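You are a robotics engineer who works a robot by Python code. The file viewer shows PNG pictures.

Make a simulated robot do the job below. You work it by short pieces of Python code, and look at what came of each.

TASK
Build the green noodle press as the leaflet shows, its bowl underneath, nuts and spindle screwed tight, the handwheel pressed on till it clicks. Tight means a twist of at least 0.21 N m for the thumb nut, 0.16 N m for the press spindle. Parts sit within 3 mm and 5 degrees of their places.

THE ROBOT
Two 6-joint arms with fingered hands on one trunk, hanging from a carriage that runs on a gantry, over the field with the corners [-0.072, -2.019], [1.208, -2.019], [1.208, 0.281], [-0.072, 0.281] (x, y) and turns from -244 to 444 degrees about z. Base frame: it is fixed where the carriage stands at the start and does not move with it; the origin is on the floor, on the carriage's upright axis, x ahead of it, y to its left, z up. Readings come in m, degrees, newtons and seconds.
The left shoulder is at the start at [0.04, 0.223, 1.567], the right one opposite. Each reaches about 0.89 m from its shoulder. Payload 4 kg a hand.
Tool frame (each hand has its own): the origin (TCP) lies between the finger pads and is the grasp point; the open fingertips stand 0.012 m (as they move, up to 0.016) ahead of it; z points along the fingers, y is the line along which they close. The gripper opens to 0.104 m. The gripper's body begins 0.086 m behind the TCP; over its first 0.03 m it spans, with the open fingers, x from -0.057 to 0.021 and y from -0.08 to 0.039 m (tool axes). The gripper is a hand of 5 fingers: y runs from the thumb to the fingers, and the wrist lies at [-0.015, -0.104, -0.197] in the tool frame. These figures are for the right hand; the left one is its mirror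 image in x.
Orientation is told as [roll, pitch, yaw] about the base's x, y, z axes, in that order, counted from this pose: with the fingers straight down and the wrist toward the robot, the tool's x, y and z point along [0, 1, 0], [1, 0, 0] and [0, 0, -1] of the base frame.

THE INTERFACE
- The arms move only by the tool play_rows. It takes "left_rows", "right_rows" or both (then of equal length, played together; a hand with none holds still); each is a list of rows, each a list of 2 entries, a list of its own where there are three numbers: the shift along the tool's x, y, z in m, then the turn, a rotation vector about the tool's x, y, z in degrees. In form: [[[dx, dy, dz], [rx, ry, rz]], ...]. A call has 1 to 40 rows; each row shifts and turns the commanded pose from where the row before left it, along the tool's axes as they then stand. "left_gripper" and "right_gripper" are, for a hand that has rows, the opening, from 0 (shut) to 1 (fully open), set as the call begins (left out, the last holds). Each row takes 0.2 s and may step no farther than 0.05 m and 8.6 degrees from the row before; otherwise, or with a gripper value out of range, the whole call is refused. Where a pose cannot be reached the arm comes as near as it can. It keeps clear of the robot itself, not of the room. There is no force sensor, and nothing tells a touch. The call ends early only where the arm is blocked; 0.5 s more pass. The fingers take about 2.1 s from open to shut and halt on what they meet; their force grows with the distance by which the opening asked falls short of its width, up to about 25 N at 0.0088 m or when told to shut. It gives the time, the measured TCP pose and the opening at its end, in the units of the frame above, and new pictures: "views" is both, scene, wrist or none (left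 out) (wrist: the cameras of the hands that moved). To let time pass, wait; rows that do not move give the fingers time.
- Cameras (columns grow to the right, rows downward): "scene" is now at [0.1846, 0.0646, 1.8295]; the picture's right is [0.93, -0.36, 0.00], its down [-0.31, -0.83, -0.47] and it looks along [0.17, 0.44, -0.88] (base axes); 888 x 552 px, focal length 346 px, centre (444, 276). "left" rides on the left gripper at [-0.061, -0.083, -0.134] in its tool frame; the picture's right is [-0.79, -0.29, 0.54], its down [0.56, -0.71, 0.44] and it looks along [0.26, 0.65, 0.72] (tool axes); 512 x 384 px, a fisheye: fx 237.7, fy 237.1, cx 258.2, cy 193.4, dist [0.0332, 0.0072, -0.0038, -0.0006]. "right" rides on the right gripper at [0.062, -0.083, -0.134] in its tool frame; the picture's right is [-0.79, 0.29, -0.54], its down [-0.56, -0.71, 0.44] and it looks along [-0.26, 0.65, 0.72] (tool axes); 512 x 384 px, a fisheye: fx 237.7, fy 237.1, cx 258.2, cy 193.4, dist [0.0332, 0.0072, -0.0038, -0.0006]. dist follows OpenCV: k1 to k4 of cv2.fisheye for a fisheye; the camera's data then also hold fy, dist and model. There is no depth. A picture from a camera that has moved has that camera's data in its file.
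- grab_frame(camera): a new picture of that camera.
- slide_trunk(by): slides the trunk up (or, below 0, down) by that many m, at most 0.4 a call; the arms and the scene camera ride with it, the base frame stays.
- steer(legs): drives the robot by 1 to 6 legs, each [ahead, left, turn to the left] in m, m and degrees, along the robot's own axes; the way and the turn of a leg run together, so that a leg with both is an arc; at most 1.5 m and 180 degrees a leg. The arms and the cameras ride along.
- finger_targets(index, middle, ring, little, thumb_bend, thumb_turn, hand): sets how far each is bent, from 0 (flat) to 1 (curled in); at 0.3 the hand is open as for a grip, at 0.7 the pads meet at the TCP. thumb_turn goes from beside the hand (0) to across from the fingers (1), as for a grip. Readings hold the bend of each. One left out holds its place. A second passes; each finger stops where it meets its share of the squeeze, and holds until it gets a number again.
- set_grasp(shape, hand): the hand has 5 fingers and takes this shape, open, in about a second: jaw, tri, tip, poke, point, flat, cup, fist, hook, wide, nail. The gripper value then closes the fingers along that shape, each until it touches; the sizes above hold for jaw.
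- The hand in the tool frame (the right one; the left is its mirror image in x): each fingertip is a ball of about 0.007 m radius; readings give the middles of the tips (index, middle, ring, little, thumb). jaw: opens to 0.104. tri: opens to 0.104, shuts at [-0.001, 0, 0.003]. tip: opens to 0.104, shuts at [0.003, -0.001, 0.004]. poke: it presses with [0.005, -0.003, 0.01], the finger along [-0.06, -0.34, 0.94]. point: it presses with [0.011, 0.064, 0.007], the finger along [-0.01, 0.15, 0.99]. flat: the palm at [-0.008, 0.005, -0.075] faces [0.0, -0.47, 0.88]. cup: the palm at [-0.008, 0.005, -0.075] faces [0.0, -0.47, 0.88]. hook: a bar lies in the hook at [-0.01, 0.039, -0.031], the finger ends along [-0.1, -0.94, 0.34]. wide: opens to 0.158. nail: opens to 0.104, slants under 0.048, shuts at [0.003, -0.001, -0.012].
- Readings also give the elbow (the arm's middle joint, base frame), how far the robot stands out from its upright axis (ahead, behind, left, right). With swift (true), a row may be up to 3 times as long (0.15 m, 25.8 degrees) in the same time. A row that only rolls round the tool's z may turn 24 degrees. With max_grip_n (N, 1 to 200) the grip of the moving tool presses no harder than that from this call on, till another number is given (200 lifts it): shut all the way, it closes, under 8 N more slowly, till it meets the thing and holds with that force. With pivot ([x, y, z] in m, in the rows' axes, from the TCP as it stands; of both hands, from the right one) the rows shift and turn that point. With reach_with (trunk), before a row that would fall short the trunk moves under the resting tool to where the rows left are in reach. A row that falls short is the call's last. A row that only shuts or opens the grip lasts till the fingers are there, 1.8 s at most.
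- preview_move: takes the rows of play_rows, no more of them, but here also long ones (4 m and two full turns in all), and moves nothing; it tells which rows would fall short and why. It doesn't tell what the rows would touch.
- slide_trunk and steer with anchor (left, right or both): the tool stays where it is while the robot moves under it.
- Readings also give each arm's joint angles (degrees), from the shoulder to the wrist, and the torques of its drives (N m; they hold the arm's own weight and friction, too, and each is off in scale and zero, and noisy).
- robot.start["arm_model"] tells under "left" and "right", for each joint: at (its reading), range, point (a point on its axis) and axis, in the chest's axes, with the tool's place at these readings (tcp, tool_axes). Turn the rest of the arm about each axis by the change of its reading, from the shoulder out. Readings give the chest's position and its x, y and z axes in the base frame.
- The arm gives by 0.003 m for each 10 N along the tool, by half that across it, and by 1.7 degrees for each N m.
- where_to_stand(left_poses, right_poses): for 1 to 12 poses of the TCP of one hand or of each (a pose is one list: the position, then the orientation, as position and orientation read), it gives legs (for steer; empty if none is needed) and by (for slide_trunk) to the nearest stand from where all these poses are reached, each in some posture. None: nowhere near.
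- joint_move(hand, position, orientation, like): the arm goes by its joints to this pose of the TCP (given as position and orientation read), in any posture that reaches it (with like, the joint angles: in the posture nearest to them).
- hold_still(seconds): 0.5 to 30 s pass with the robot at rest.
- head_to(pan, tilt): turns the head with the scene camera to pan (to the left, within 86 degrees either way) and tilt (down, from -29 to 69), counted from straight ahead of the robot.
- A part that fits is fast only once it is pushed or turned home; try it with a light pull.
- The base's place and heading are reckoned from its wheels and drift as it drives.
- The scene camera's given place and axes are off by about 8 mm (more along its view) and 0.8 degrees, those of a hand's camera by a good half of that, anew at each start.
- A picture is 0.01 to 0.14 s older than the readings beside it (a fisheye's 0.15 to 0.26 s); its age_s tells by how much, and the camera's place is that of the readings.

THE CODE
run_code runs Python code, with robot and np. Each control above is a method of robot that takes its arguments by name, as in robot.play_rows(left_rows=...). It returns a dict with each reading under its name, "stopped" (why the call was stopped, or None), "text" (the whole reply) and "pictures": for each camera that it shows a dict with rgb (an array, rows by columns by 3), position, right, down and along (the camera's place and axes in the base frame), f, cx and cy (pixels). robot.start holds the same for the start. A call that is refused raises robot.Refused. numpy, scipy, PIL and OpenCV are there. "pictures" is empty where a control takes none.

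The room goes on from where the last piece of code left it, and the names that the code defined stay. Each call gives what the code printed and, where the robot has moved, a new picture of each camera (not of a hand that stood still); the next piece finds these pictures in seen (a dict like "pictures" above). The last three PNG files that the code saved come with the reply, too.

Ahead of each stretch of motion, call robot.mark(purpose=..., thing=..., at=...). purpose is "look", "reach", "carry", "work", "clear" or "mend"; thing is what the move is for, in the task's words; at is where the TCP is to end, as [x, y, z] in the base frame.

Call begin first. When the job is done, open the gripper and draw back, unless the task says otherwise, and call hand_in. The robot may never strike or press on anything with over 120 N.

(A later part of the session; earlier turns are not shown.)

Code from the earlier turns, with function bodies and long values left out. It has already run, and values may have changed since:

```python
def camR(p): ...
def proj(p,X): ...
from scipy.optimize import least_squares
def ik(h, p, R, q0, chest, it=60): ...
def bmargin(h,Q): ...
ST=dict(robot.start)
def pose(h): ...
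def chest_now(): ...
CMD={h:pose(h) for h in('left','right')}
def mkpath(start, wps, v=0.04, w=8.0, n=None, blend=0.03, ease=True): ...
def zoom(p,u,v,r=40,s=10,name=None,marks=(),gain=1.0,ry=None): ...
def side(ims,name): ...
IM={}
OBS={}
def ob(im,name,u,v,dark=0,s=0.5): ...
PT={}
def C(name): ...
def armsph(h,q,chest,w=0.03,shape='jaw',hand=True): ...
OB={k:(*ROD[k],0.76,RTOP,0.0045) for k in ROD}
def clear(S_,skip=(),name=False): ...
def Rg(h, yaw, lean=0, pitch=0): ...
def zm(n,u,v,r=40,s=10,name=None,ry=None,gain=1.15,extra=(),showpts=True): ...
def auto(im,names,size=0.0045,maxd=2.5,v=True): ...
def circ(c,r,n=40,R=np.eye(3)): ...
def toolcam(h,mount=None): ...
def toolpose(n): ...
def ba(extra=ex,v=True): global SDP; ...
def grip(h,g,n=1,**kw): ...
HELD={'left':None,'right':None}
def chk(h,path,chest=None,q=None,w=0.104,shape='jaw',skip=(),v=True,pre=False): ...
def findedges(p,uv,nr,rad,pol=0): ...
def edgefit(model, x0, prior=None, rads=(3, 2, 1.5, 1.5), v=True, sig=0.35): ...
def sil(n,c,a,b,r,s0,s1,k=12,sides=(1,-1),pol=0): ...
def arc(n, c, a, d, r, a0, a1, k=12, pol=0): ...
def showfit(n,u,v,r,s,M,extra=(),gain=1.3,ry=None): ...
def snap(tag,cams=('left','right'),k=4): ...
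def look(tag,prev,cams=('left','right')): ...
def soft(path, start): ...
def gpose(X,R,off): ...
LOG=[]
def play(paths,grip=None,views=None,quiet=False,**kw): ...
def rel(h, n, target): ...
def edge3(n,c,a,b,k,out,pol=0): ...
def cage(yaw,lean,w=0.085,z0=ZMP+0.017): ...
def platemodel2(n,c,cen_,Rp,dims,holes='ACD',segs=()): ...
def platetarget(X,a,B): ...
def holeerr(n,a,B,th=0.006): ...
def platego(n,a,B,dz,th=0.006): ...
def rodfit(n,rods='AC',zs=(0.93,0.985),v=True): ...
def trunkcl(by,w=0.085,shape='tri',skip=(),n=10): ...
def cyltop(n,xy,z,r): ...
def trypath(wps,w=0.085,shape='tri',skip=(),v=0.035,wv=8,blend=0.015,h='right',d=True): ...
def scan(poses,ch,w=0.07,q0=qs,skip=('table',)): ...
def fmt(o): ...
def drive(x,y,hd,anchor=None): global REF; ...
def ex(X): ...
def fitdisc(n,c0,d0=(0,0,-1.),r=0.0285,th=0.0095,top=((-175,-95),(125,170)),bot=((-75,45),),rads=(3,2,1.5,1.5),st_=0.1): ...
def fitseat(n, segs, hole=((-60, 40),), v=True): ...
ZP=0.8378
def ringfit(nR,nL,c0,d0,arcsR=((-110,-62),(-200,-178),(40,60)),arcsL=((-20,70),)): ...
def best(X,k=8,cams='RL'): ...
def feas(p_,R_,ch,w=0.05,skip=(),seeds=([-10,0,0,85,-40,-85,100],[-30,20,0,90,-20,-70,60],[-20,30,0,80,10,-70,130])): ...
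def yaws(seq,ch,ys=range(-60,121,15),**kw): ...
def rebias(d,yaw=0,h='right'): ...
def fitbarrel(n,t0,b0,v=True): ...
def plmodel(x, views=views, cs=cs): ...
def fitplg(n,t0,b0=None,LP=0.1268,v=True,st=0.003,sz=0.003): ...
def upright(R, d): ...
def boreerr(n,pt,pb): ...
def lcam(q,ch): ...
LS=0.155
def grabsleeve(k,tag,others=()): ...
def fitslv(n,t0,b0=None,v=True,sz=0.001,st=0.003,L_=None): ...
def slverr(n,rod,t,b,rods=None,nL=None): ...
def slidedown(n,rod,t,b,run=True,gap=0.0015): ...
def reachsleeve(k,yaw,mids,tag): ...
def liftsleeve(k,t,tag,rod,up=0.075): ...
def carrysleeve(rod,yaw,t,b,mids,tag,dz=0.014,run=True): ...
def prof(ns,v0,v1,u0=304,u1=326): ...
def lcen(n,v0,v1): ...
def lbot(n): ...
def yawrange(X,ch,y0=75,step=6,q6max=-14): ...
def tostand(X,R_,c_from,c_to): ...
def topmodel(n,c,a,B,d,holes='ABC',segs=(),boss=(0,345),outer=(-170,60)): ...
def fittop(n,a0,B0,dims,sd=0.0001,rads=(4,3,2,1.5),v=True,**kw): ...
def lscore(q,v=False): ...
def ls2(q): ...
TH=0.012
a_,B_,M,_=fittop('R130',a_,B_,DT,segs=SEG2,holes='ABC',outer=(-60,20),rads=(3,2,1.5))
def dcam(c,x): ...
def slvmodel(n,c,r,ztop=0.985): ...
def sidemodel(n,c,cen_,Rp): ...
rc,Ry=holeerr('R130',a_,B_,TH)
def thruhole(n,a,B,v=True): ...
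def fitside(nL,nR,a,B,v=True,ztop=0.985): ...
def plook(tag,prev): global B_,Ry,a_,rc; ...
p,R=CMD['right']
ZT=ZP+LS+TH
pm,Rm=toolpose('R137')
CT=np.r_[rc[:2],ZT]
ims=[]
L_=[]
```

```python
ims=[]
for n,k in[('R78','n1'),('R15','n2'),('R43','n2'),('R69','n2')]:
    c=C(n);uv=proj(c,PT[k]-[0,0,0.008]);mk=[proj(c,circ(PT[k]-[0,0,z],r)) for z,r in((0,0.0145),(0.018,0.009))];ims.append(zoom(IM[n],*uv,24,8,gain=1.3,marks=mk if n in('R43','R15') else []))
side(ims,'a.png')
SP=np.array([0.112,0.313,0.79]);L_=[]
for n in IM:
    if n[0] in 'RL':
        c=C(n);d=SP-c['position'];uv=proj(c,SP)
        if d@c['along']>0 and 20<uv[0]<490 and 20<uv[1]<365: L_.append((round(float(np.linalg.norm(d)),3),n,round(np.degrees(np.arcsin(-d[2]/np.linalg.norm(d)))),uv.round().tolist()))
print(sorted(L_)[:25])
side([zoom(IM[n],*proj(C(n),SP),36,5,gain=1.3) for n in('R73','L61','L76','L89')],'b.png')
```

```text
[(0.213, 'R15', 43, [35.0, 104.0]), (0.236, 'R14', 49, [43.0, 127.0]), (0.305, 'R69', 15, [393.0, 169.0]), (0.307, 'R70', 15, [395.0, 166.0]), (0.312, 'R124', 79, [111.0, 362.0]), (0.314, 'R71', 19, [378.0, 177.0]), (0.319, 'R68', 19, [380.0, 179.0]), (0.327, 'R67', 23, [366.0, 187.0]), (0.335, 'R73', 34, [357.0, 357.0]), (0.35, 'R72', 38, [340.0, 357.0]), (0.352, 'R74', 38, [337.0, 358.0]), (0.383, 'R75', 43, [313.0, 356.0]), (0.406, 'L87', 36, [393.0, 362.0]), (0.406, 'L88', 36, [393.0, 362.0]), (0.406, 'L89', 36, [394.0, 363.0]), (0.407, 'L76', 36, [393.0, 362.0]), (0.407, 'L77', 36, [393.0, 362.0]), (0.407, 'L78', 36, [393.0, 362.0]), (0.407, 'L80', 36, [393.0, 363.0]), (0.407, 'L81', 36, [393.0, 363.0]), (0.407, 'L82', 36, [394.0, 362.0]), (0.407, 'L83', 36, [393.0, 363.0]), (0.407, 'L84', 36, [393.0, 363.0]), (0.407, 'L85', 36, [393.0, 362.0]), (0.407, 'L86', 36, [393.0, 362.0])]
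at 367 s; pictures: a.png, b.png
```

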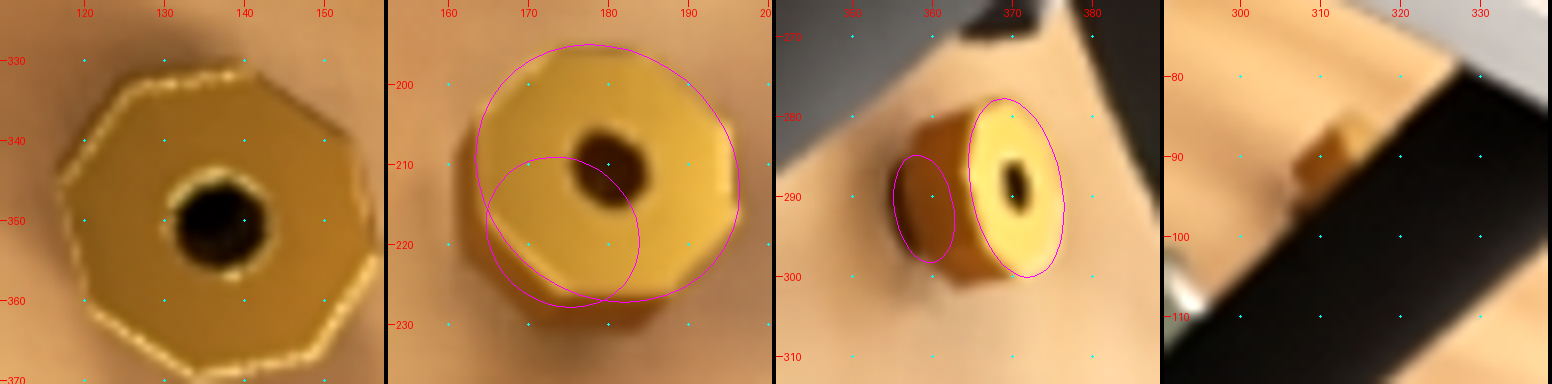

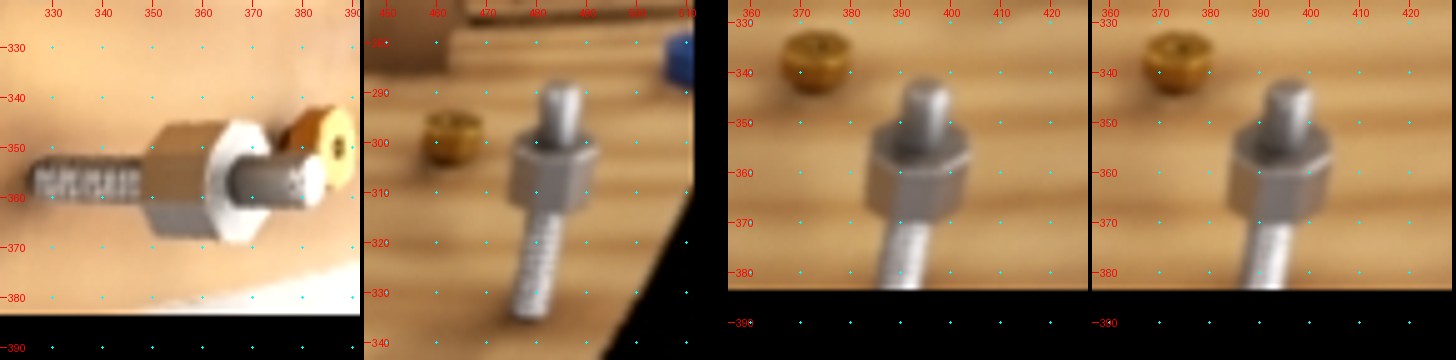

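```python
def octa(n,c,t,Rn,ph,ap,which=range(8),k=4,z=0.0):
    M=[];hw=ap*np.tan(np.pi/8)*0.7
    for i in which:
        a=ph+i*np.pi/4;nn=Rn@[np.cos(a),np.sin(a),0];tt=Rn@[-np.sin(a),np.cos(a),0];o=t+Rn[:,2]*z+ap*nn;M+=edge3(n,c,o-hw*tt,o+hw*tt,k,nn)
    return M
def nutphase(n,X,ap=0.014,v=True):
    c=C(n);best=None
    for ph0 in np.radians([0,11,22,33]):
        def model(x): return octa(n,c,np.r_[x[:2],X[2]],np.eye(3),x[2]*10,x[3])+arc(n,c,np.r_[x[:2],X[2]],np.array([0,0,1.]),x[4],0,330,12,pol=1)
        x=edgefit(model,[*X[:2],ph0/10,ap,0.004],prior=lambda y:np.r_[(y[3]-ap)/0.001,(y[4]-0.004)/0.0005],rads=(2,1.5,1.5),v=False)
        sc=sum(np.clip(findedges(IM[n],uv,nr,0.7,pol)[1],0,40).sum() for _,uv,nr,pol in model(x))
        if best is None or sc>best[0]: best=(sc,x,model(x))
    x=best[1]
    if v: print(n,'xy',x[:2].round(4),'phase',round(np.degrees(x[2]*10)%45,1),'apothem',round(x[3],4),'hole',round(x[4],4))
    return x,best[2]
x,M=nutphase('R78',PT['n1']);a=showfit('R78',136,350,26,8,M)
x,M=nutphase('R15',PT['n2']);b=showfit('R15',180,211,26,8,M)
x,M=nutphase('R137',PT['n2']);side([a,b,showfit('R137',79,361,20,10,M)],'a.png')
NOFF=np.array([-0.0015,0.0,-0.003])
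p,R=CMD['right']
for yaw in (150,165,180):
    R_=Rg('right',yaw);tg=gpose(PT['n2']+[0,0,0.04],R_,NOFF)
    path=trypath([(p+[0,0,0.045],R),(np.array([0.262,0.35,1.06]),Rg('right',120+(yaw-120)*0.6)),(np.array([0.258,0.322,0.97]),R_),tg],w=0.055,v=0.04,d=(yaw==180))
```

```text
R78 xy [0.3904 0.4384] phase 21.7 apothem 0.0135 hole 0.0041
R15 xy [0.2537 0.3312] phase 33.4 apothem 0.0141 hole 0.0041
R137 xy [0.2544 0.3323] phase 33.6 apothem 0.0133 hole 0.0037
chk right n 15 err 0.0856 margin 12 step 29 clear 0.008 boss row 0 end [-17.  34.   0.  87.  70. -49. -67.]  | right hand would fall short: row 5, 6 (row 5: the arm can't take that pose from this posture; short by 0.029 m and 3.0 degrees; another posture of the arm reaches the last pose; with reach_with the robot looks for a place from which the rows are in reach)
8:boss 28:boss 28:boss 38:boss 27:A 24:tp0 37:tp5 20:tp10 27:tp10 23:tp10 36:tp10 35:yB 27:pl10 24:pl10 23:pl10
chk right n 15 err 0.0619 margin 0 step 79 clear 0.008 boss row 0 end [-12.  34.   0.  82.  74. -60. -82.]  | right hand would fall short: row 5, 6 (row 5: the arm can't take that pose from this posture; short by 0.027 m and 4.0 degrees; another posture of the arm reaches the last pose; with reach_with the robot looks for a place from which the rows are in reach)
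8:boss 28:boss 28:boss 39:boss 29:A 24:tp0 32:tp5 25:tp10 30:tp10 28:tp5 35:tp10 42:yB 27:pl10 26:pl10 25:pl10
chk right n 16 err 0.0487 margin 1 step 62 clear 0.008 boss row 0 end [ -7.  33.   0.  77.  73. -72. -96.]  | right hand would fall short: row 5, 6 (row 5: the arm can't take that pose from this posture; short by 0.02 m and 4.0 degrees; another posture of the arm reaches the last pose; with reach_with the robot looks for a place from which the rows are in reach)
8:boss 28:boss 28:boss 37:boss 33:A 29:tp0 27:tp5 34:tp10 31:tp10 34:tp5 31:tp5 31:tp10 43:yB 31:pl5 29:pl5 29:pl5
[0.212 0.513 1.032] [ -1.  -0. 121.] [  4.  36. 106.  42. -70.  -8.]
[0.214 0.508 1.06 ] [ -1.  -0. 123.] [  4.  40. 111.  45. -72.  -5.]
[0.224 0.472 1.062] [ -1.  -0. 130.] [ -6.  52. 116.  56. -63.  -6.]
[0.235 0.437 1.061] [ -1.  -0. 138.] [-19.  69. 119.  67. -47.  -8.]
[0.246 0.402 1.061] [ -0.  -0. 145.] [-42.  99. 122.  82. -13. -11.]
[0.257 0.366 1.06 ] [ -0.   0. 153.] [-43. 100. 123.  93. -13. -26.]
[0.261 0.345 1.045] [  0.   0. 160.] [-46. 101. 121. 101. -13. -40.]
[0.26  0.336 1.016] [  0.   0. 168.] [ -50.  110.  109.  163.  -20. -103.]
[0.259 0.328 0.988] [  0.   0. 175.] [-35.  80. 115. 105. -41. -69.]
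[0.258 0.323 0.954] [  0.   0. 180.] [-25.  63. 110.  93. -58. -73.]
[0.257 0.324 0.916] [  0.   0. 180.] [-20.  53. 104.  86. -66. -77.]
[0.256 0.326 0.879] [  0.   0. 180.] [-16.  45.  97.  81. -70. -82.]
[0.255 0.328 0.841] [  0.   0. 180.] [-12.  39.  88.  77. -72. -88.]
[0.254 0.329 0.811] [  0.   0. 180.] [ -8.  35.  81.  75. -72. -93.]
[0.254 0.33  0.8  ] [  0.   0. 180.] [ -7.  33.  78.  74. -72. -95.]
[0.254 0.33  0.796] [  0.   0. 180.] [ -7.  33.  77.  73. -72. -96.]
at 367 s; pictures: scene, a.png
```

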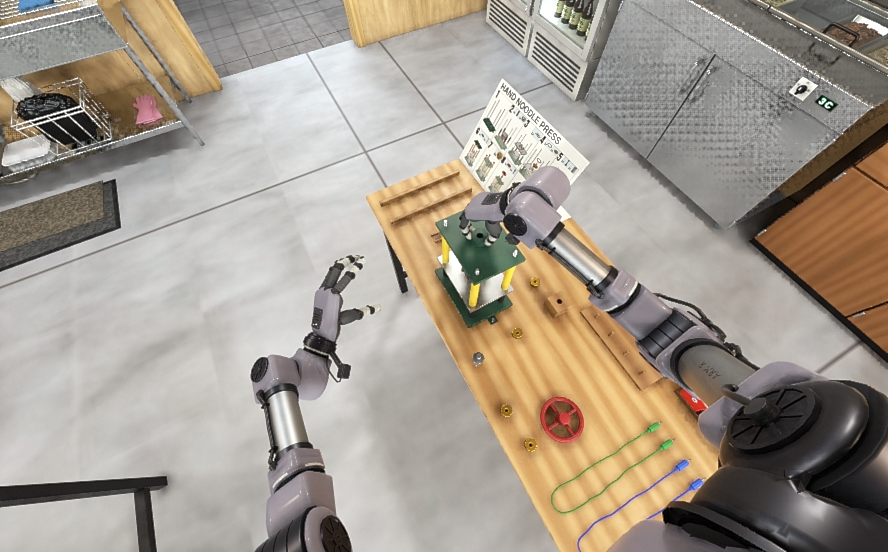

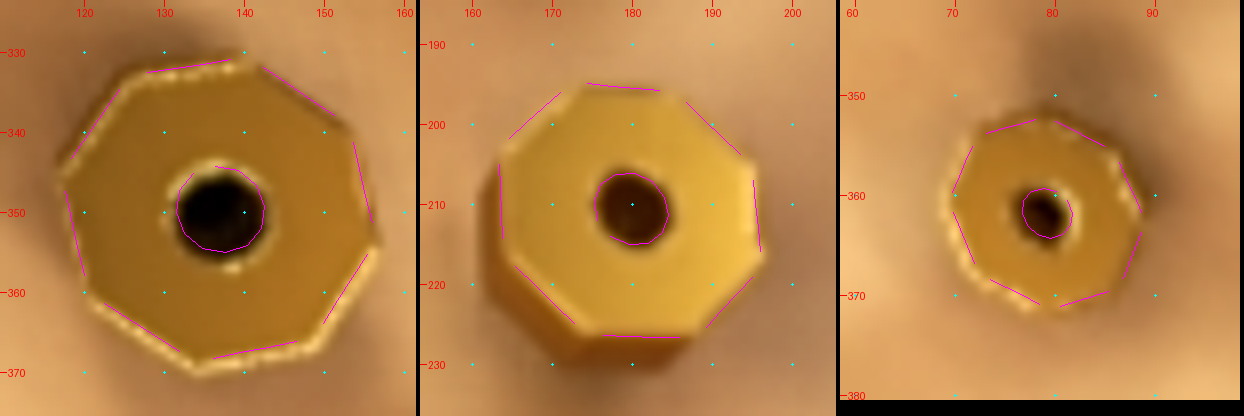

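```python
import time;t0=time.time();chk('right',path,w=0.05,shape='tri',v=False);print(time.time()-t0)
```

```text
0.1019291877746582
at 367 s; pictures: none, as the robot has not moved
```

```python
def pathcost(wps,w,shape,skip,v,wv,clmin=0.018,start=None,q=None,ign=1,ignend=0):
    start=start or CMD['right'];path=mkpath(start,wps,v,wv,blend=0.02,ease=False);ch=np.array(chest_now());q=np.array(ST['right_joint angles'] if q is None else q,float);Q=[];pen=0
    for p_,R_ in path:
        q2,e=ik('right',p_,R_,q,ch,14)[:2];Q.append(q2);pen+=max(0,e-0.0005)*400+max(0,np.abs(q2-q).max()-15)*0.15;q=q2
    Q=np.array(Q);pen+=(np.clip(Q[:,5]+22,0,None).sum()+np.clip(-110-Q[:,5],0,None).sum()+np.clip(-6-Q[:,1],0,None).sum()+np.clip(Q[:,1]-72,0,None).sum()+np.clip(8-bmargin('right',Q),0,None).sum())*0.1
    for i in range(ign,len(Q)-ignend):
        cl=clear(armsph('right',Q[i],ch,w,shape),skip)
        if HELD['right'] is not None: H=HELD['right'];cl=min(cl,clear(np.c_[H[:,:3]@path[i][1].T+path[i][0],H[:,3]],tuple(skip)+('table',)))
        pen+=max(0,clmin-cl)*300
    X=np.array([start[0]]+[a for a,_ in wps]);L=np.linalg.norm(np.diff(X,axis=0),axis=1).sum()
    return pen+L*10+0.1*len(path),pen
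def route(pre,mids,post,w=0.05,shape='tri',skip=(),v=0.04,wv=8,its=120,seed=0,**kw):
    rng=np.random.default_rng(seed);x=np.array(mids,float);mk=lambda x:list(pre)+[(m[:3],Rg('right',m[3])) for m in x]+list(post)
    b,pn=pathcost(mk(x),w,shape,skip,v,wv,**kw)
    for it in range(its):
        sc=1 if it<its/2 else 0.4;y=x+rng.normal(size=x.shape)*[0.02,0.02,0.015,12]*sc*(rng.random(x.shape)<0.5);s,p2=pathcost(mk(y),w,shape,skip,v,wv,**kw)
        if s<b: x,b,pn=y,s,p2
    print('route',x.round(3).tolist(),'cost',round(b,2),'pen',round(pn,2));return mk(x)
p,R=CMD['right'];RT={}
for yaw in (123.5,168.5):
    R_=Rg('right',yaw);tg=gpose(PT['n2']+[0,0,0.04],R_,NOFF);t0=time.time()
    RT[yaw]=route([(p+[0,0,0.04],R)],[[0.215,0.37,1.05,115],[0.22,0.32,0.95,yaw]],[tg],w=0.055,clmin=0.022,ign=2,its=110);print(time.time()-t0)
    path=trypath(RT[yaw],w=0.055,v=0.04,blend=0.02)
```

```text
route [[0.203, 0.372, 1.05, 115.0], [0.234, 0.319, 0.95, 132.213]] cost 5.74 pen 0.0
5.855307102203369
chk right n 14 err 0.0001 margin 12 step 15 clear 0.009 boss row 0 end [-24.  28.   0.  93.  47. -35. -30.]  | every row is in reach
8:boss 22:boss 22:boss 25:A 32:A 21:tp5 28:tp5 31:tp10 28:tp10 40:tp10 38:yB 37:yB 34:pl10 31:n2
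[0.212 0.513 1.033] [ -1.  -0. 121.] [  4.  36. 107.  42. -70.  -7.]
[0.211 0.499 1.056] [ -1.  -0. 121.] [  2.  40. 112.  43. -71.  -2.]
[0.209 0.46  1.055] [ -1.  -0. 119.] [ -8.  45. 120.  41. -67.   7.]
[0.206 0.422 1.053] [ -0.  -0. 117.] [-18.  51. 127.  37. -61.  17.]
[0.204 0.383 1.049] [ -0.  -0. 116.] [-30.  58. 132.  30. -53.  29.]
[0.212 0.358 1.023] [  0.   0. 120.] [-38.  61. 131.  27. -43.  30.]
[0.222 0.341 0.99 ] [  0.   0. 125.] [-41.  59. 127.  31. -37.  18.]
[0.232 0.324 0.957] [  0.   0. 131.] [-41.  55. 123.  39. -35.   3.]
[0.238 0.322 0.919] [  0.   0. 130.] [-37.  46. 117.  43. -37. -10.]
[0.242 0.324 0.881] [  0.   0. 128.] [-32.  39. 110.  44. -38. -17.]
[0.247 0.327 0.842] [  0.   0. 126.] [-28.  33. 103.  45. -37. -23.]
[0.251 0.329 0.812] [  0.   0. 124.] [-25.  30.  96.  46. -36. -28.]
[0.252 0.33  0.8  ] [  0.   0. 124.] [-24.  29.  93.  47. -35. -30.]
[0.253 0.33  0.796] [  0.   0. 124.] [-24.  28.  93.  47. -35. -30.]
route [[0.187, 0.376, 1.048, 123.234], [0.193, 0.302, 0.927, 158.922]] cost 5.99 pen 0.01
5.593006610870361
chk right n 15 err 0.0001 margin 12 step 15 clear 0.009 boss row 0 end [-11.  34.   0.  81.  75. -63. -86.]  | every row is in reach
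8:boss 23:boss 23:boss 21:A 25:A 19:tp0 23:tp5 28:tp5 37:tp0 45:tp0 50:spindle 46:pl5 31:pl10 27:pl10 27:pl10
[0.212 0.513 1.033] [ -1.  -0. 121.] [  4.  36. 107.  42. -70.  -7.]
[0.209 0.498 1.056] [ -1.  -0. 122.] [  2.  40. 112.  43. -71.  -3.]
[0.202 0.46  1.054] [ -1.  -0. 122.] [ -7.  44. 120.  43. -68.   3.]
[0.195 0.421 1.051] [ -0.  -0. 123.] [-16.  49. 126.  41. -63.   9.]
[0.189 0.383 1.047] [ -0.  -0. 124.] [-25.  54. 132.  37. -56.  16.]
[0.189 0.36  1.022] [  0.   0. 131.] [-30.  55. 131.  41. -50.   8.]
[0.19  0.344 0.996] [  0.   0. 139.] [-32.  53. 128.  47. -48.  -6.]
[0.191 0.328 0.969] [  0.   0. 147.] [-32.  51. 125.  54. -48. -21.]
[0.193 0.311 0.943] [  0.   0. 154.] [-31.  48. 122.  61. -50. -36.]
[0.202 0.306 0.908] [  0.   0. 160.] [-28.  44. 115.  66. -54. -50.]
[0.218 0.314 0.873] [  0.   0. 163.] [-23.  41. 106.  70. -57. -61.]
[0.234 0.321 0.838] [  0.   0. 165.] [-18.  37.  95.  73. -60. -72.]
[0.247 0.327 0.81 ] [  0.   0. 167.] [-14.  35.  86.  74. -62. -81.]
[0.252 0.329 0.799] [  0.   0. 168.] [-12.  34.  82.  74. -63. -85.]
[0.254 0.33  0.796] [  0.   0. 168.] [-11.  34.  81.  75. -63. -86.]
at 367 s; pictures: scene
```

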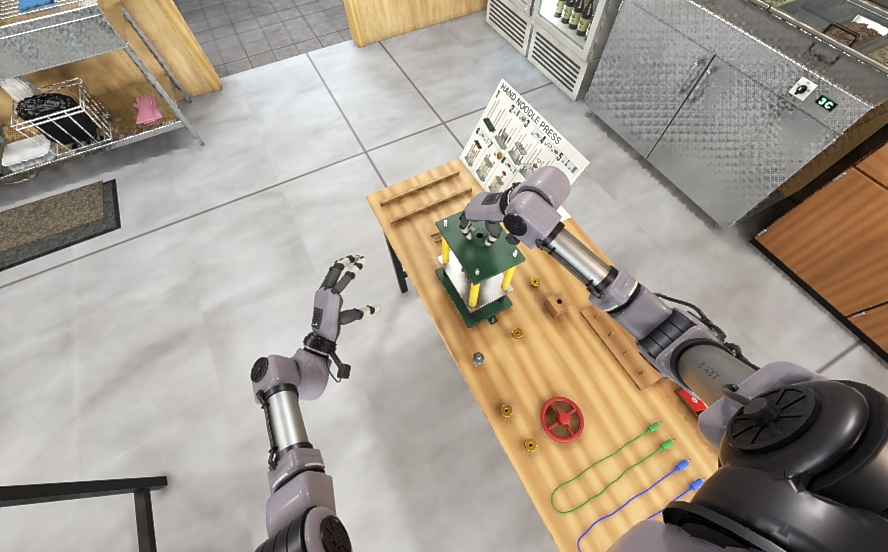

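```python
R_=Rg('right',123.5);tg=gpose(PT['n2']+[0,0,0.04],R_,NOFF);p,R=CMD['right']
wps=[(p+[0,0,0.052],R),(np.array([0.2,0.365,1.06]),Rg('right',115)),(np.array([0.234,0.315,0.95]),Rg('right',130)),tg]
path=trypath(wps,w=0.055,v=0.038,blend=0.02,d=False);c=chk('right',path,w=0.055,shape='tri',v=False,pre=True);assert c['ok'] and c['step']<20
robot.mark(purpose='clear',thing='green top plate',at=[0.212,0.513,1.07])
grip('right',0.55,n=1,max_grip_n=200)
robot.mark(purpose='reach',thing='thumb nut',at=[0.253,0.331,0.757])
play({'right':path})
snap('138');zm('R138',225,255,60,7,'a.png');zm('L138',410,250,80,5.5,'b.png',gain=1.4,ry=50)
```

```text
chk right n 15 err 0.0001 margin 10 step 21 clear 0.008 boss row 0 end [-24.  28.   0.  93.  47. -35. -30.]  | every row is in reach
8:boss 31:boss 33:boss 40:A 35:A 41:tp5 30:tp5 35:tp10 36:tp10 32:tp10 43:yB 40:yB 38:pl5 34:n2 31:n2
Traceback (most recent call last):
  File "code277", line 4, in <module>
    path=trypath(wps,w=0.055,v=0.038,blend=0.02,d=False);c=chk('right',path,w=0.055,shape='tri',v=False,pre=True);assert c['ok'] and c['step']<20
                                                                                                                         ^^^^^^^^^^^^^^^^^^^^^^^^
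AssertionError
at 367 s; pictures: scene
```

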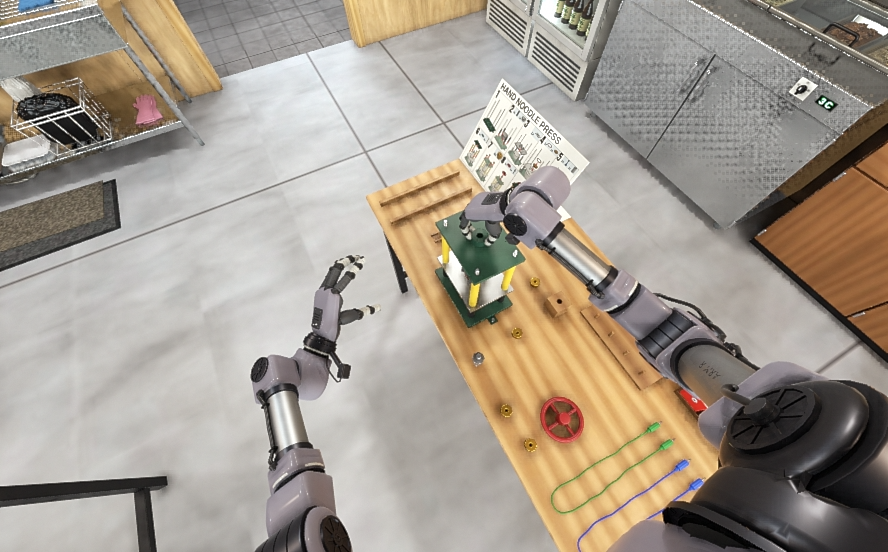

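```python
wps=[(p+[0,0,0.05],R),(np.array([0.2,0.37,1.053]),Rg('right',115)),(np.array([0.232,0.317,0.95]),Rg('right',131)),tg]
path=trypath(wps,w=0.055,v=0.036,blend=0.02,d=False);c=chk('right',path,w=0.055,shape='tri',v=False,pre=True);assert c['ok'] and c['step']<20
robot.mark(purpose='clear',thing='green top plate',at=[0.212,0.513,1.07])
grip('right',0.55,n=1,max_grip_n=200)
robot.mark(purpose='reach',thing='thumb nut',at=[0.253,0.331,0.757])
play({'right':path})
snap('138');zm('R138',225,255,60,7,'a.png');zm('L138',410,250,80,5.5,'b.png',gain=1.4,ry=50)
```

```text
chk right n 16 err 0.0001 margin 11 step 13 clear 0.008 boss row 0 end [-24.  28.   0.  93.  47. -35. -30.]  | every row is in reach
7:boss 27:boss 30:boss 32:boss 28:A 37:A 25:tp5 29:tp5 33:tp10 32:tp10 33:tp10 41:yB 39:yB 37:pl5 33:n2 31:n2
w 0.0566 tips [[0.0086, 0.0352, 0.0033], [-0.01, 0.037, 0.004], [-0.026, -0.0072, -0.056], [-0.0423, -0.0092, -0.0619], [-0.0005, -0.0371, 0.003]] bend [0.48, 0.48, 0.95, 0.96, 0.48, 1.0] t 369.6
right [0.2541 0.3289 0.7991] [0.5, 0.5, 123.3] err mm [ 1.3 -1.6  2.7] deg 0.74 w 0.0566 q [-24.0, 28.8, 0.0, 93.1, 47.1, -35.0, -29.7]
at 373 s; pictures: scene, right, a.png, b.png
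```

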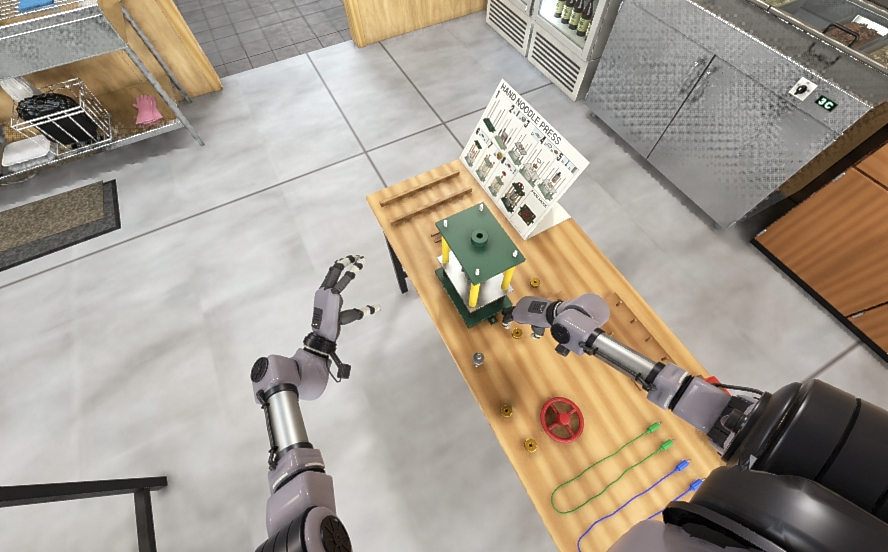

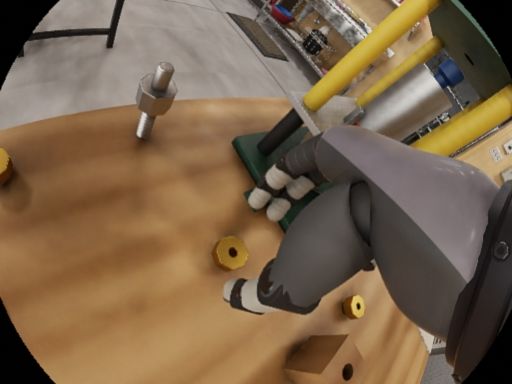

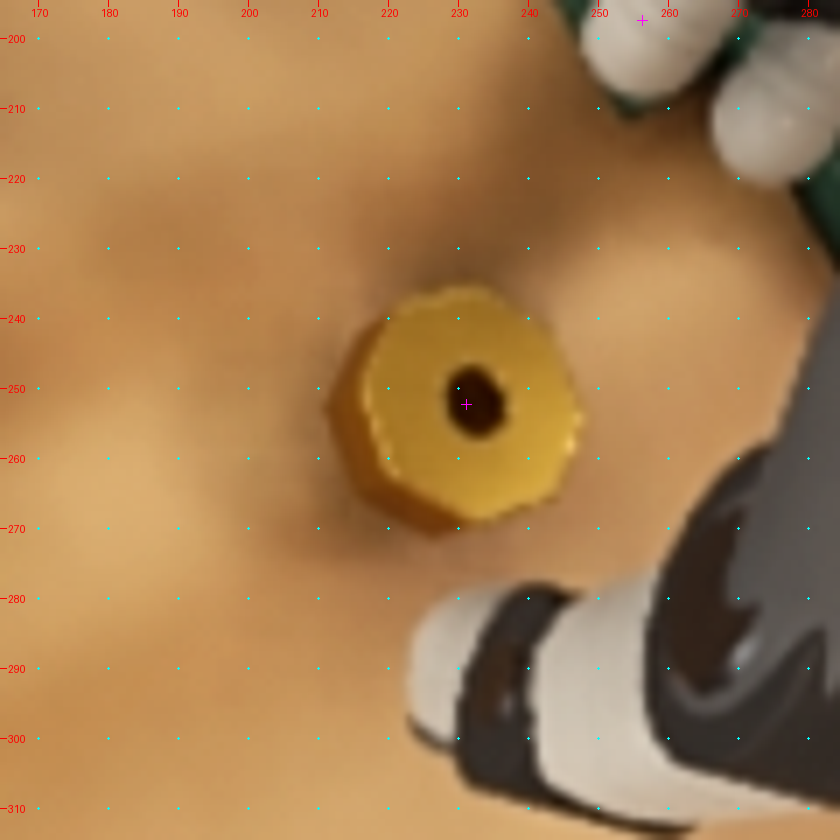

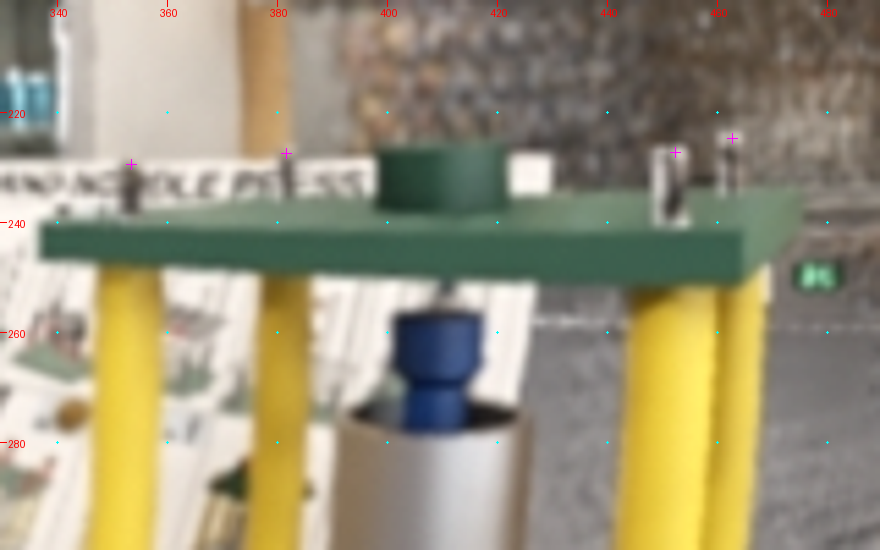

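```python
auto('R138',['n2','n1','blk'],maxd=3);ob('R138','bA',233.0,141.5,s=0.8);ba(ex,v=False)
x,M=nutphase('R138',PT['n2']);print(toolpose('R138')[0],pose('right')[0])
def fitnut(n,t0,ph0,up=(0,0,-1.),sz=0.0005,which=range(8),v=True,rads=(4,3,2,1.5),ap=0.0137,hole=(0,340)):
    # nut top centre in the tool frame
    tc=toolcam('right');z=np.array(up,float);z/=np.linalg.norm(z);x_=np.array([0,1.,0]);x_-=z*(x_@z);x_/=np.linalg.norm(x_);Rn=np.c_[x_,np.cross(z,x_),z]
    def model(x): return octa(n,tc,x[:3],Rn,x[3]*10,x[4],which)+arc(n,tc,x[:3],z,x[5],*hole,18,pol=1)
    x=edgefit(model,[*t0,np.radians(ph0)/10,ap,0.0042],prior=lambda y:np.r_[(y[2]-t0[2])/sz,(y[4]-ap)/0.0002,(y[5]-0.0042)/0.0005,(y[3]-np.radians(ph0)/10)/0.02],rads=rads,v=v)
    return x[:3],np.degrees(x[3]*10),model(x)
def downtonut(k,n,yaw,X=None):
    X=PT[k] if X is None else X
    tg=rel('right',n,gpose(X,Rg('right',yaw),NOFF))
    path=soft(mkpath(CMD['right'],[(tg[0]+[0,0,0.02],tg[1]),tg],0.014,8,blend=0.006),CMD['right']);c=chk('right',path,w=0.056,shape='tri',pre=True,skip=(k,'table'));assert c['ok'] and c['cl']>0.01
    play({'right':path})
downtonut('n2','R138',123.5,np.r_[x[:2],PT['n2'][2]])
look('139','138',cams=('right',));pm,Rm=toolpose('R139');t0=Rm.T@(PT['n2']-pm);print(t0,pm)
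nt,nph,M=fitnut('R139',t0,0,up=Rm[2],sz=0.001);showfit('R139',255,245,45,9,M).save('a.png')
```

```text
R138 n2(1.2,-0.3) n1(1.4,-0.1) blk(1.1,0.1)
 big R138 bA [ 1.4 -4.2]
R138 xy [0.2537 0.3316] phase 34.2 apothem 0.014 hole 0.0041
[0.2541 0.3279 0.7987] [0.2541 0.3289 0.7991]
chk right n 6 err 0.0001 margin 43 step 3 clear 0.022 pl10 row 3 end [-18.  25.   0.  82.  52. -32. -41.]  | every row is in reach
right [0.2527 0.3303 0.7555] [0.0, 0.3, 123.5] err mm [ 1.5 -3.1  1.1] deg 0.88 w 0.0566 q [-18.6, 24.9, 0.0, 82.2, 51.9, -32.4, -40.6]
 big R138 bA [ 1.3 -4. ]
 big R139 bA [ 0.7 -2.6]
[-0.0016 -0.001  -0.0022] [0.2523 0.3312 0.7574]
fit mm [-3.03  2.35 -2.59  1.11 13.84  4.09] sd [0.45 0.58 0.89 2.34 0.11 0.15] rms 0.77
at 375 s; pictures: scene, right, a.png
```

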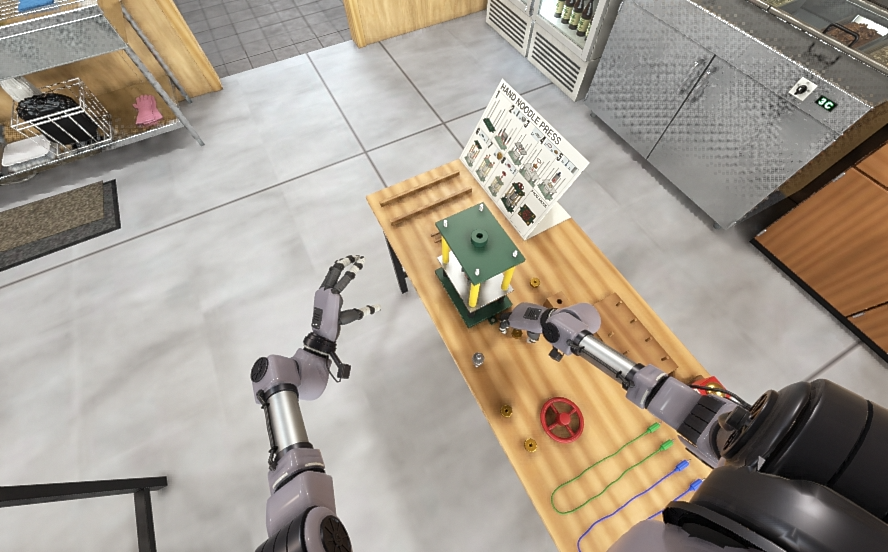

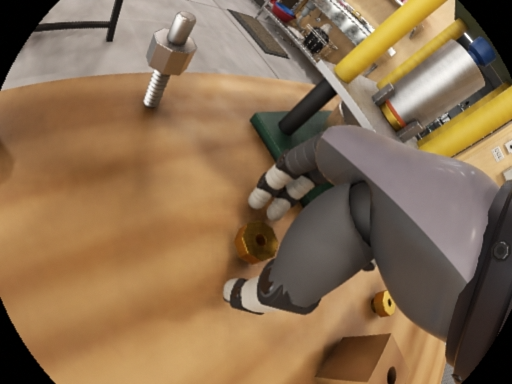

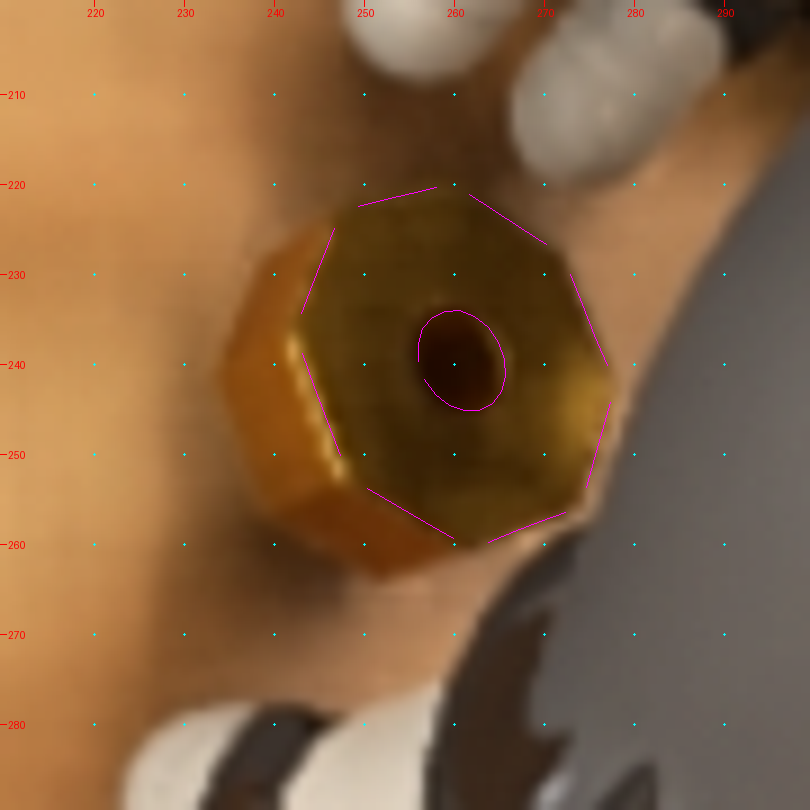

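```python
OBS.pop(('R138','bA'));OBS.pop(('R139','bA'));ba(ex,v=False)
grip('right',0.0,n=1,max_grip_n=14)
snap('140',cams=('right',));nt,nph,M=fitnut('R140',np.array([-0.002,0,nt[2]]),nph,up=Rm[2],which=(0,1,2,3,6,7));showfit('R140',255,245,45,9,M).save('a.png');print(nt,nph)
ch=np.array(chest_now());print(ch)
for k in 'ABCD':
    for z in(1.02,1.045):
        X=np.r_[PT['t'+k][:2],z];q=feas(X,Rg('right',100),ch,skip=tuple(OB))if 0 else ik('right',X,Rg('right',100),np.array([0,30,0,110,30,-70,10.]),ch)[0];row={}
        for sg in(-1,1):
            q2=q.copy()
            for y in range(0,111,10):
                q2,e=ik('right',X,Rg('right',100+sg*y),q2,ch)[:2];row[100+sg*y]='X' if e>0.001 else '%d/%d/%d'%(q2[1],q2[3],q2[5])+('!' if bmargin('right',q2[None])[0]<5 else '')
        print(k,z,' '.join('%d:%s'%(y,row[y]) for y in sorted(row) if y%20==0 or y<20 or y>180))
```

```text
w 0.0228 tips [[0.0072, 0.0163, 0.0042], [-0.0101, 0.0164, 0.004], [-0.026, -0.0072, -0.056], [-0.0423, -0.0092, -0.0619], [0.0, -0.0218, 0.0025]] bend [0.63, 0.63, 0.95, 0.97, 0.59, 1.0] t 376.8
fit mm [-1.91 -2.18 -2.64 -5.12 13.8   3.84] sd [0.25 0.32 0.49 2.7  0.09 0.13] rms 0.73
[-0.0019 -0.0022 -0.0026] -2.9309994249245936
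[ -0.0631  -0.0718   1.4394 104.1822]
A 1.02 -10:X 0:-4/92/-112! 10:-4/96/-106 20:-4/100/-101 40:-2/107/-92 60:1/114/-86 80:9/118/-81 100:20/120/-76 120:30/120/-71 140:38/116/-70 160:39/110/-78 180:37/103/-92 190:34/99/-100 200:31/95/-108 210:X
A 1.045 -10:X 0:X 10:-4/98/-110! 20:-4/102/-105 40:-2/110/-96 60:2/117/-90 80:10/121/-86 100:22/124/-80 120:33/123/-74 140:41/119/-71 160:42/113/-78 180:39/106/-93 190:36/102/-101 200:33/98/-109 210:X
B 1.02 -10:X 0:12/96/-113! 10:12/100/-108 20:14/104/-103 40:18/111/-93 60:27/116/-83 80:39/118/-70 100:51/118/-55 120:61/115/-44 140:64/110/-47 160:59/102/-64 180:52/94/-85 190:48/90/-95 200:45/86/-104 210:41/83/-112!
B 1.045 -10:X 0:X 10:13/103/-112! 20:14/107/-107 40:20/114/-98 60:29/119/-87 80:43/122/-72 100:59/121/-53 120:73/118/-36 140:73/113/-41 160:64/105/-62 180:55/97/-84 190:51/93/-95 200:47/89/-104 210:43/86/-113!
C 1.02 -10:1/43/-102 0:0/50/-99 10:0/57/-96 20:1/63/-92 40:3/74/-84 60:6/82/-78 80:11/87/-74 100:16/89/-72 120:21/87/-73 140:24/80/-78 160:25/69/-87 180:23/52/-97 190:21/40/-100 200:X 210:X
C 1.045 -10:1/47/-106 0:0/54/-103 10:1/61/-99 20:1/67/-95 40:3/77/-87 60:6/85/-82 80:11/90/-78 100:17/92/-76 120:22/90/-76 140:26/83/-81 160:26/72/-90 180:24/57/-100 190:22/47/-104 200:20/31/-105 210:X
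D 1.02 -10:10/46/-99 0:11/54/-97 10:11/61/-93 20:12/67/-90 40:15/76/-82 60:20/83/-75 80:26/86/-70 100:31/86/-66 120:35/81/-68 140:36/72/-76 160:34/56/-87 180:30/20/-93 190:X 200:X 210:X
D 1.045 -10:11/50/-103 0:11/58/-100 10:12/64/-97 20:13/70/-93 40:16/79/-86 60:21/86/-79 80:27/90/-73 100:33/89/-70 120:37/85/-71 140:38/75/-78 160:35/61/-89 180:31/37/-99 190:X 200:X 210:X
at 377 s; pictures: scene, right, a.png
```

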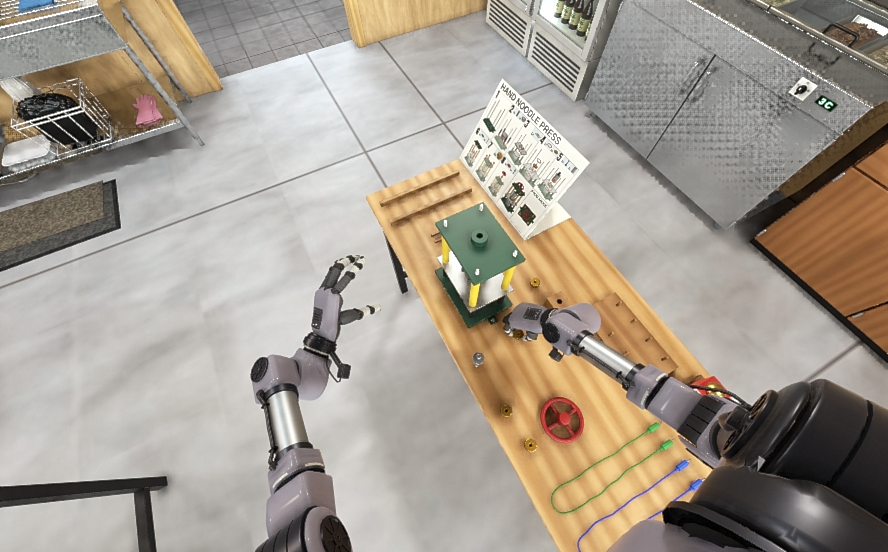

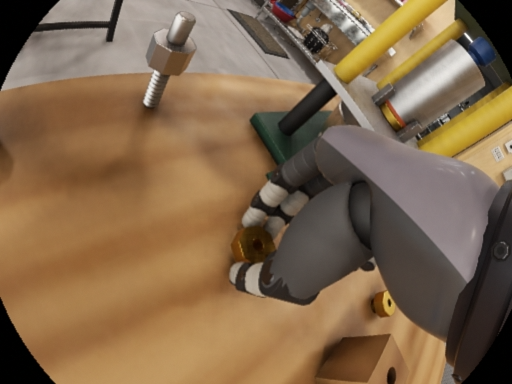

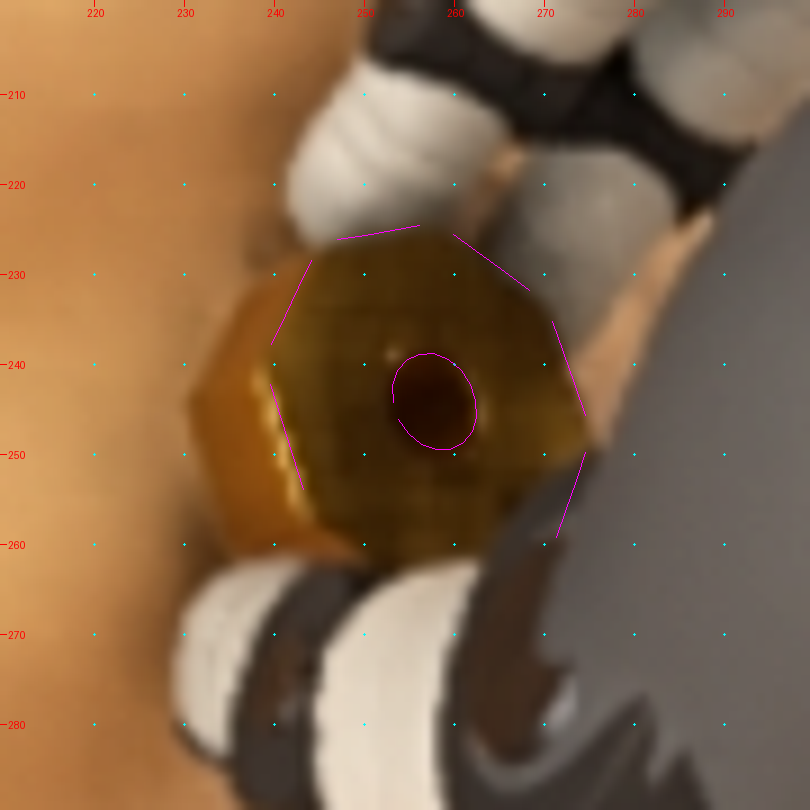

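```python
pm,Rm=toolpose('R139');nup=Rm[2].copy();NH=0.018;OB.pop('n2')
def nutpose(X,yaw,t=None,up=None):
    # tool pose that puts the nut's bottom centre at X, upright
    t=nt if t is None else t;up=nup if up is None else up;R_=upright(Rg('right',yaw),-up);return gpose(X,R_,t-up*NH)
HELD['right']=np.array([[*(nt+[0,0,0.007]),0.014]])
p,R=CMD['right'];tg=nutpose(PT['tA']+[0,0,0.025],188)
wps=route([(p+[0,-0.003,0.05],R)],[[0.21,0.325,0.95,145],[0.175,0.37,1.065,170]],[tg],w=0.025,clmin=0.025,ign=2,ignend=2,its=120,v=0.036)
path=trypath(wps,w=0.025,v=0.036,blend=0.02);c=chk('right',path,w=0.025,shape='tri',v=False,pre=True,skip=('table',));print(c['ok'],c['cl'],c['step'])
```

```text
route [[0.173, 0.321, 0.984, 163.12], [0.166, 0.387, 1.037, 179.285]] cost 4.97 pen 0.0
chk right n 14 err 0.0001 margin 15 step 11 clear 0.015 table row 0 end [  13.   39.    0.  105.   78. -100.  -62.] held 0.019 A row 11 | every row is in reach
14:table 31:pl10 36:yB 42:yB 32:tp5 25:tp5 27:tp0 29:tp0 25:tp0 31:A 30:tp0 29:A 32:A 33:A
[0.251 0.333 0.768] [ -1.  -0. 124.] [-20.  26.  86.  50. -33. -38.]
[0.251 0.331 0.795] [ -1.  -0. 124.] [-23.  28.  92.  47. -34. -32.]
[0.241 0.329 0.827] [ -0.  -0. 129.] [-26.  31. 100.  48. -38. -30.]
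[0.228 0.328 0.857] [ -0.  -0. 135.] [-27.  35. 106.  51. -42. -32.]
[0.215 0.326 0.888] [ -0.  -0. 142.] [-28.  39. 112.  54. -46. -34.]
[0.201 0.324 0.919] [ -0.  -0. 149.] [-29.  43. 117.  58. -50. -35.]
[0.188 0.323 0.95 ] [ -0.  -0. 156.] [-28.  47. 122.  62. -53. -37.]
[0.175 0.325 0.98 ] [ -0.  -0. 163.] [-26.  51. 125.  67. -57. -39.]
[0.17  0.347 1.005] [  0.   0. 169.] [-18.  52. 123.  73. -66. -44.]
[0.168 0.373 1.026] [  0.   0. 176.] [ -8.  49. 119.  77. -77. -50.]
[0.166 0.401 1.043] [   0.    0. -178.] [  1.  44. 114.  79. -88. -56.]
[0.167 0.426 1.054] [   0.    0. -174.] [  9.  41. 108.  78. -96. -60.]
[0.167 0.435 1.059] [   0.    0. -172.] [ 12.  39. 106.  78. -99. -62.]
[0.167 0.438 1.06 ] [   0.    0. -172.] [  13.   39.  105.   78. -100.  -62.]
True 0.018653151628738297 11.204280220728876
at 377 s; pictures: scene
```

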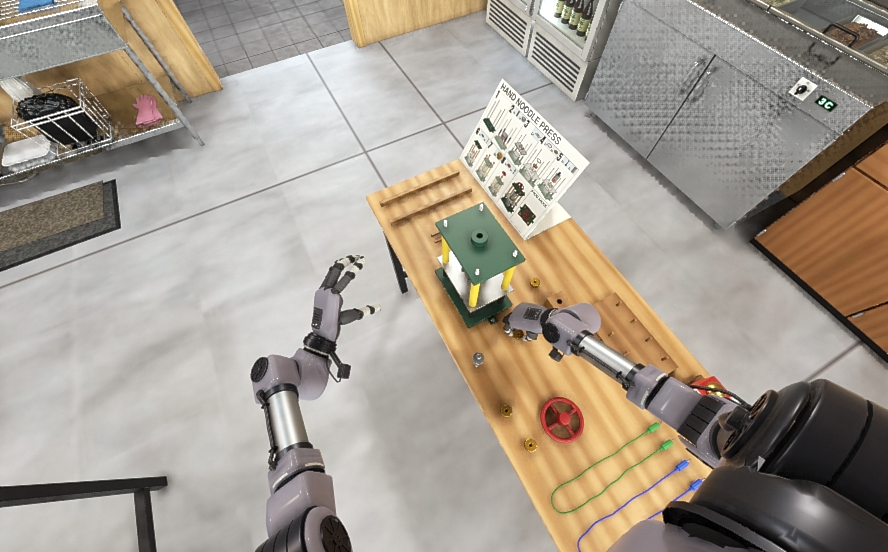

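```python
def spmodel(n,c,x,full=True):
    # x: x,y, collar bottom z, collar top z, pin top z, thread r, pin r, apothem, phase/10
    b=np.r_[x[:2],0.741];Z=np.array([0,0,1.]);P_=lambda z:np.r_[x[:2],z]
    M=sil(n,c,P_(0.745),P_(x[2]-0.022),x[5],0,1,10)+sil(n,c,P_(x[3]+0.012),P_(x[4]-0.002),x[6],0,1,6)+arc(n,c,P_(x[4]),Z,x[6],100,260,10)+arc(n,c,b,Z,x[5],-70,70,8)
    d=c['position']-b;an=np.arctan2(d[1],d[0]);ph=x[8]*10;f=[np.cos(ph+i*np.pi/4-an) for i in range(8)]
    M+=octa(n,c,P_(x[3]),np.eye(3),ph,x[7],[i for i in range(8) if f[i]>-0.8])+octa(n,c,P_(x[2]),np.eye(3),ph,x[7],[i for i in range(8) if f[i]>0.3])
    return M
side([zoom(IM['R138'],157,100,30,8,gain=1.3,ry=45),zoom(IM['R139'],168,60,40,6,gain=1.3,ry=60)],'a.png');print(OB['spindle'])
def ray(n,u,v):
    c=C(n);r=least_squares(lambda d:proj(c,c['position']+camR(c)@np.r_[d,1])-[u,v],[0,0]).x;d=camR(c)@np.r_[r,1];return c['position'],d/np.linalg.norm(d)
def onz(n,u,v,z): o,d=ray(n,u,v);return o+d*(z-o[2])/d[2]
def onaxis(n,u,v,xy): o,d=ray(n,u,v);t=(np.asarray(xy)-o[:2])@d[:2]/(d[:2]@d[:2]);return o+t*d
print(onz('R138',143,132.5,0.741),onz('R139',150.5,101.5,0.741))
print(onaxis('R138',166,67,[0.112,0.313]),onaxis('R139',186,16,[0.112,0.313]))
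```

```text
(0.112, 0.313, np.float64(0.7407607954851576), 0.835, 0.025)
[0.1114 0.3146 0.741 ] [0.1078 0.3167 0.741 ]
[0.1127 0.3141 0.8233] [0.1125 0.3138 0.8268]
at 377 s; pictures: a.png
```

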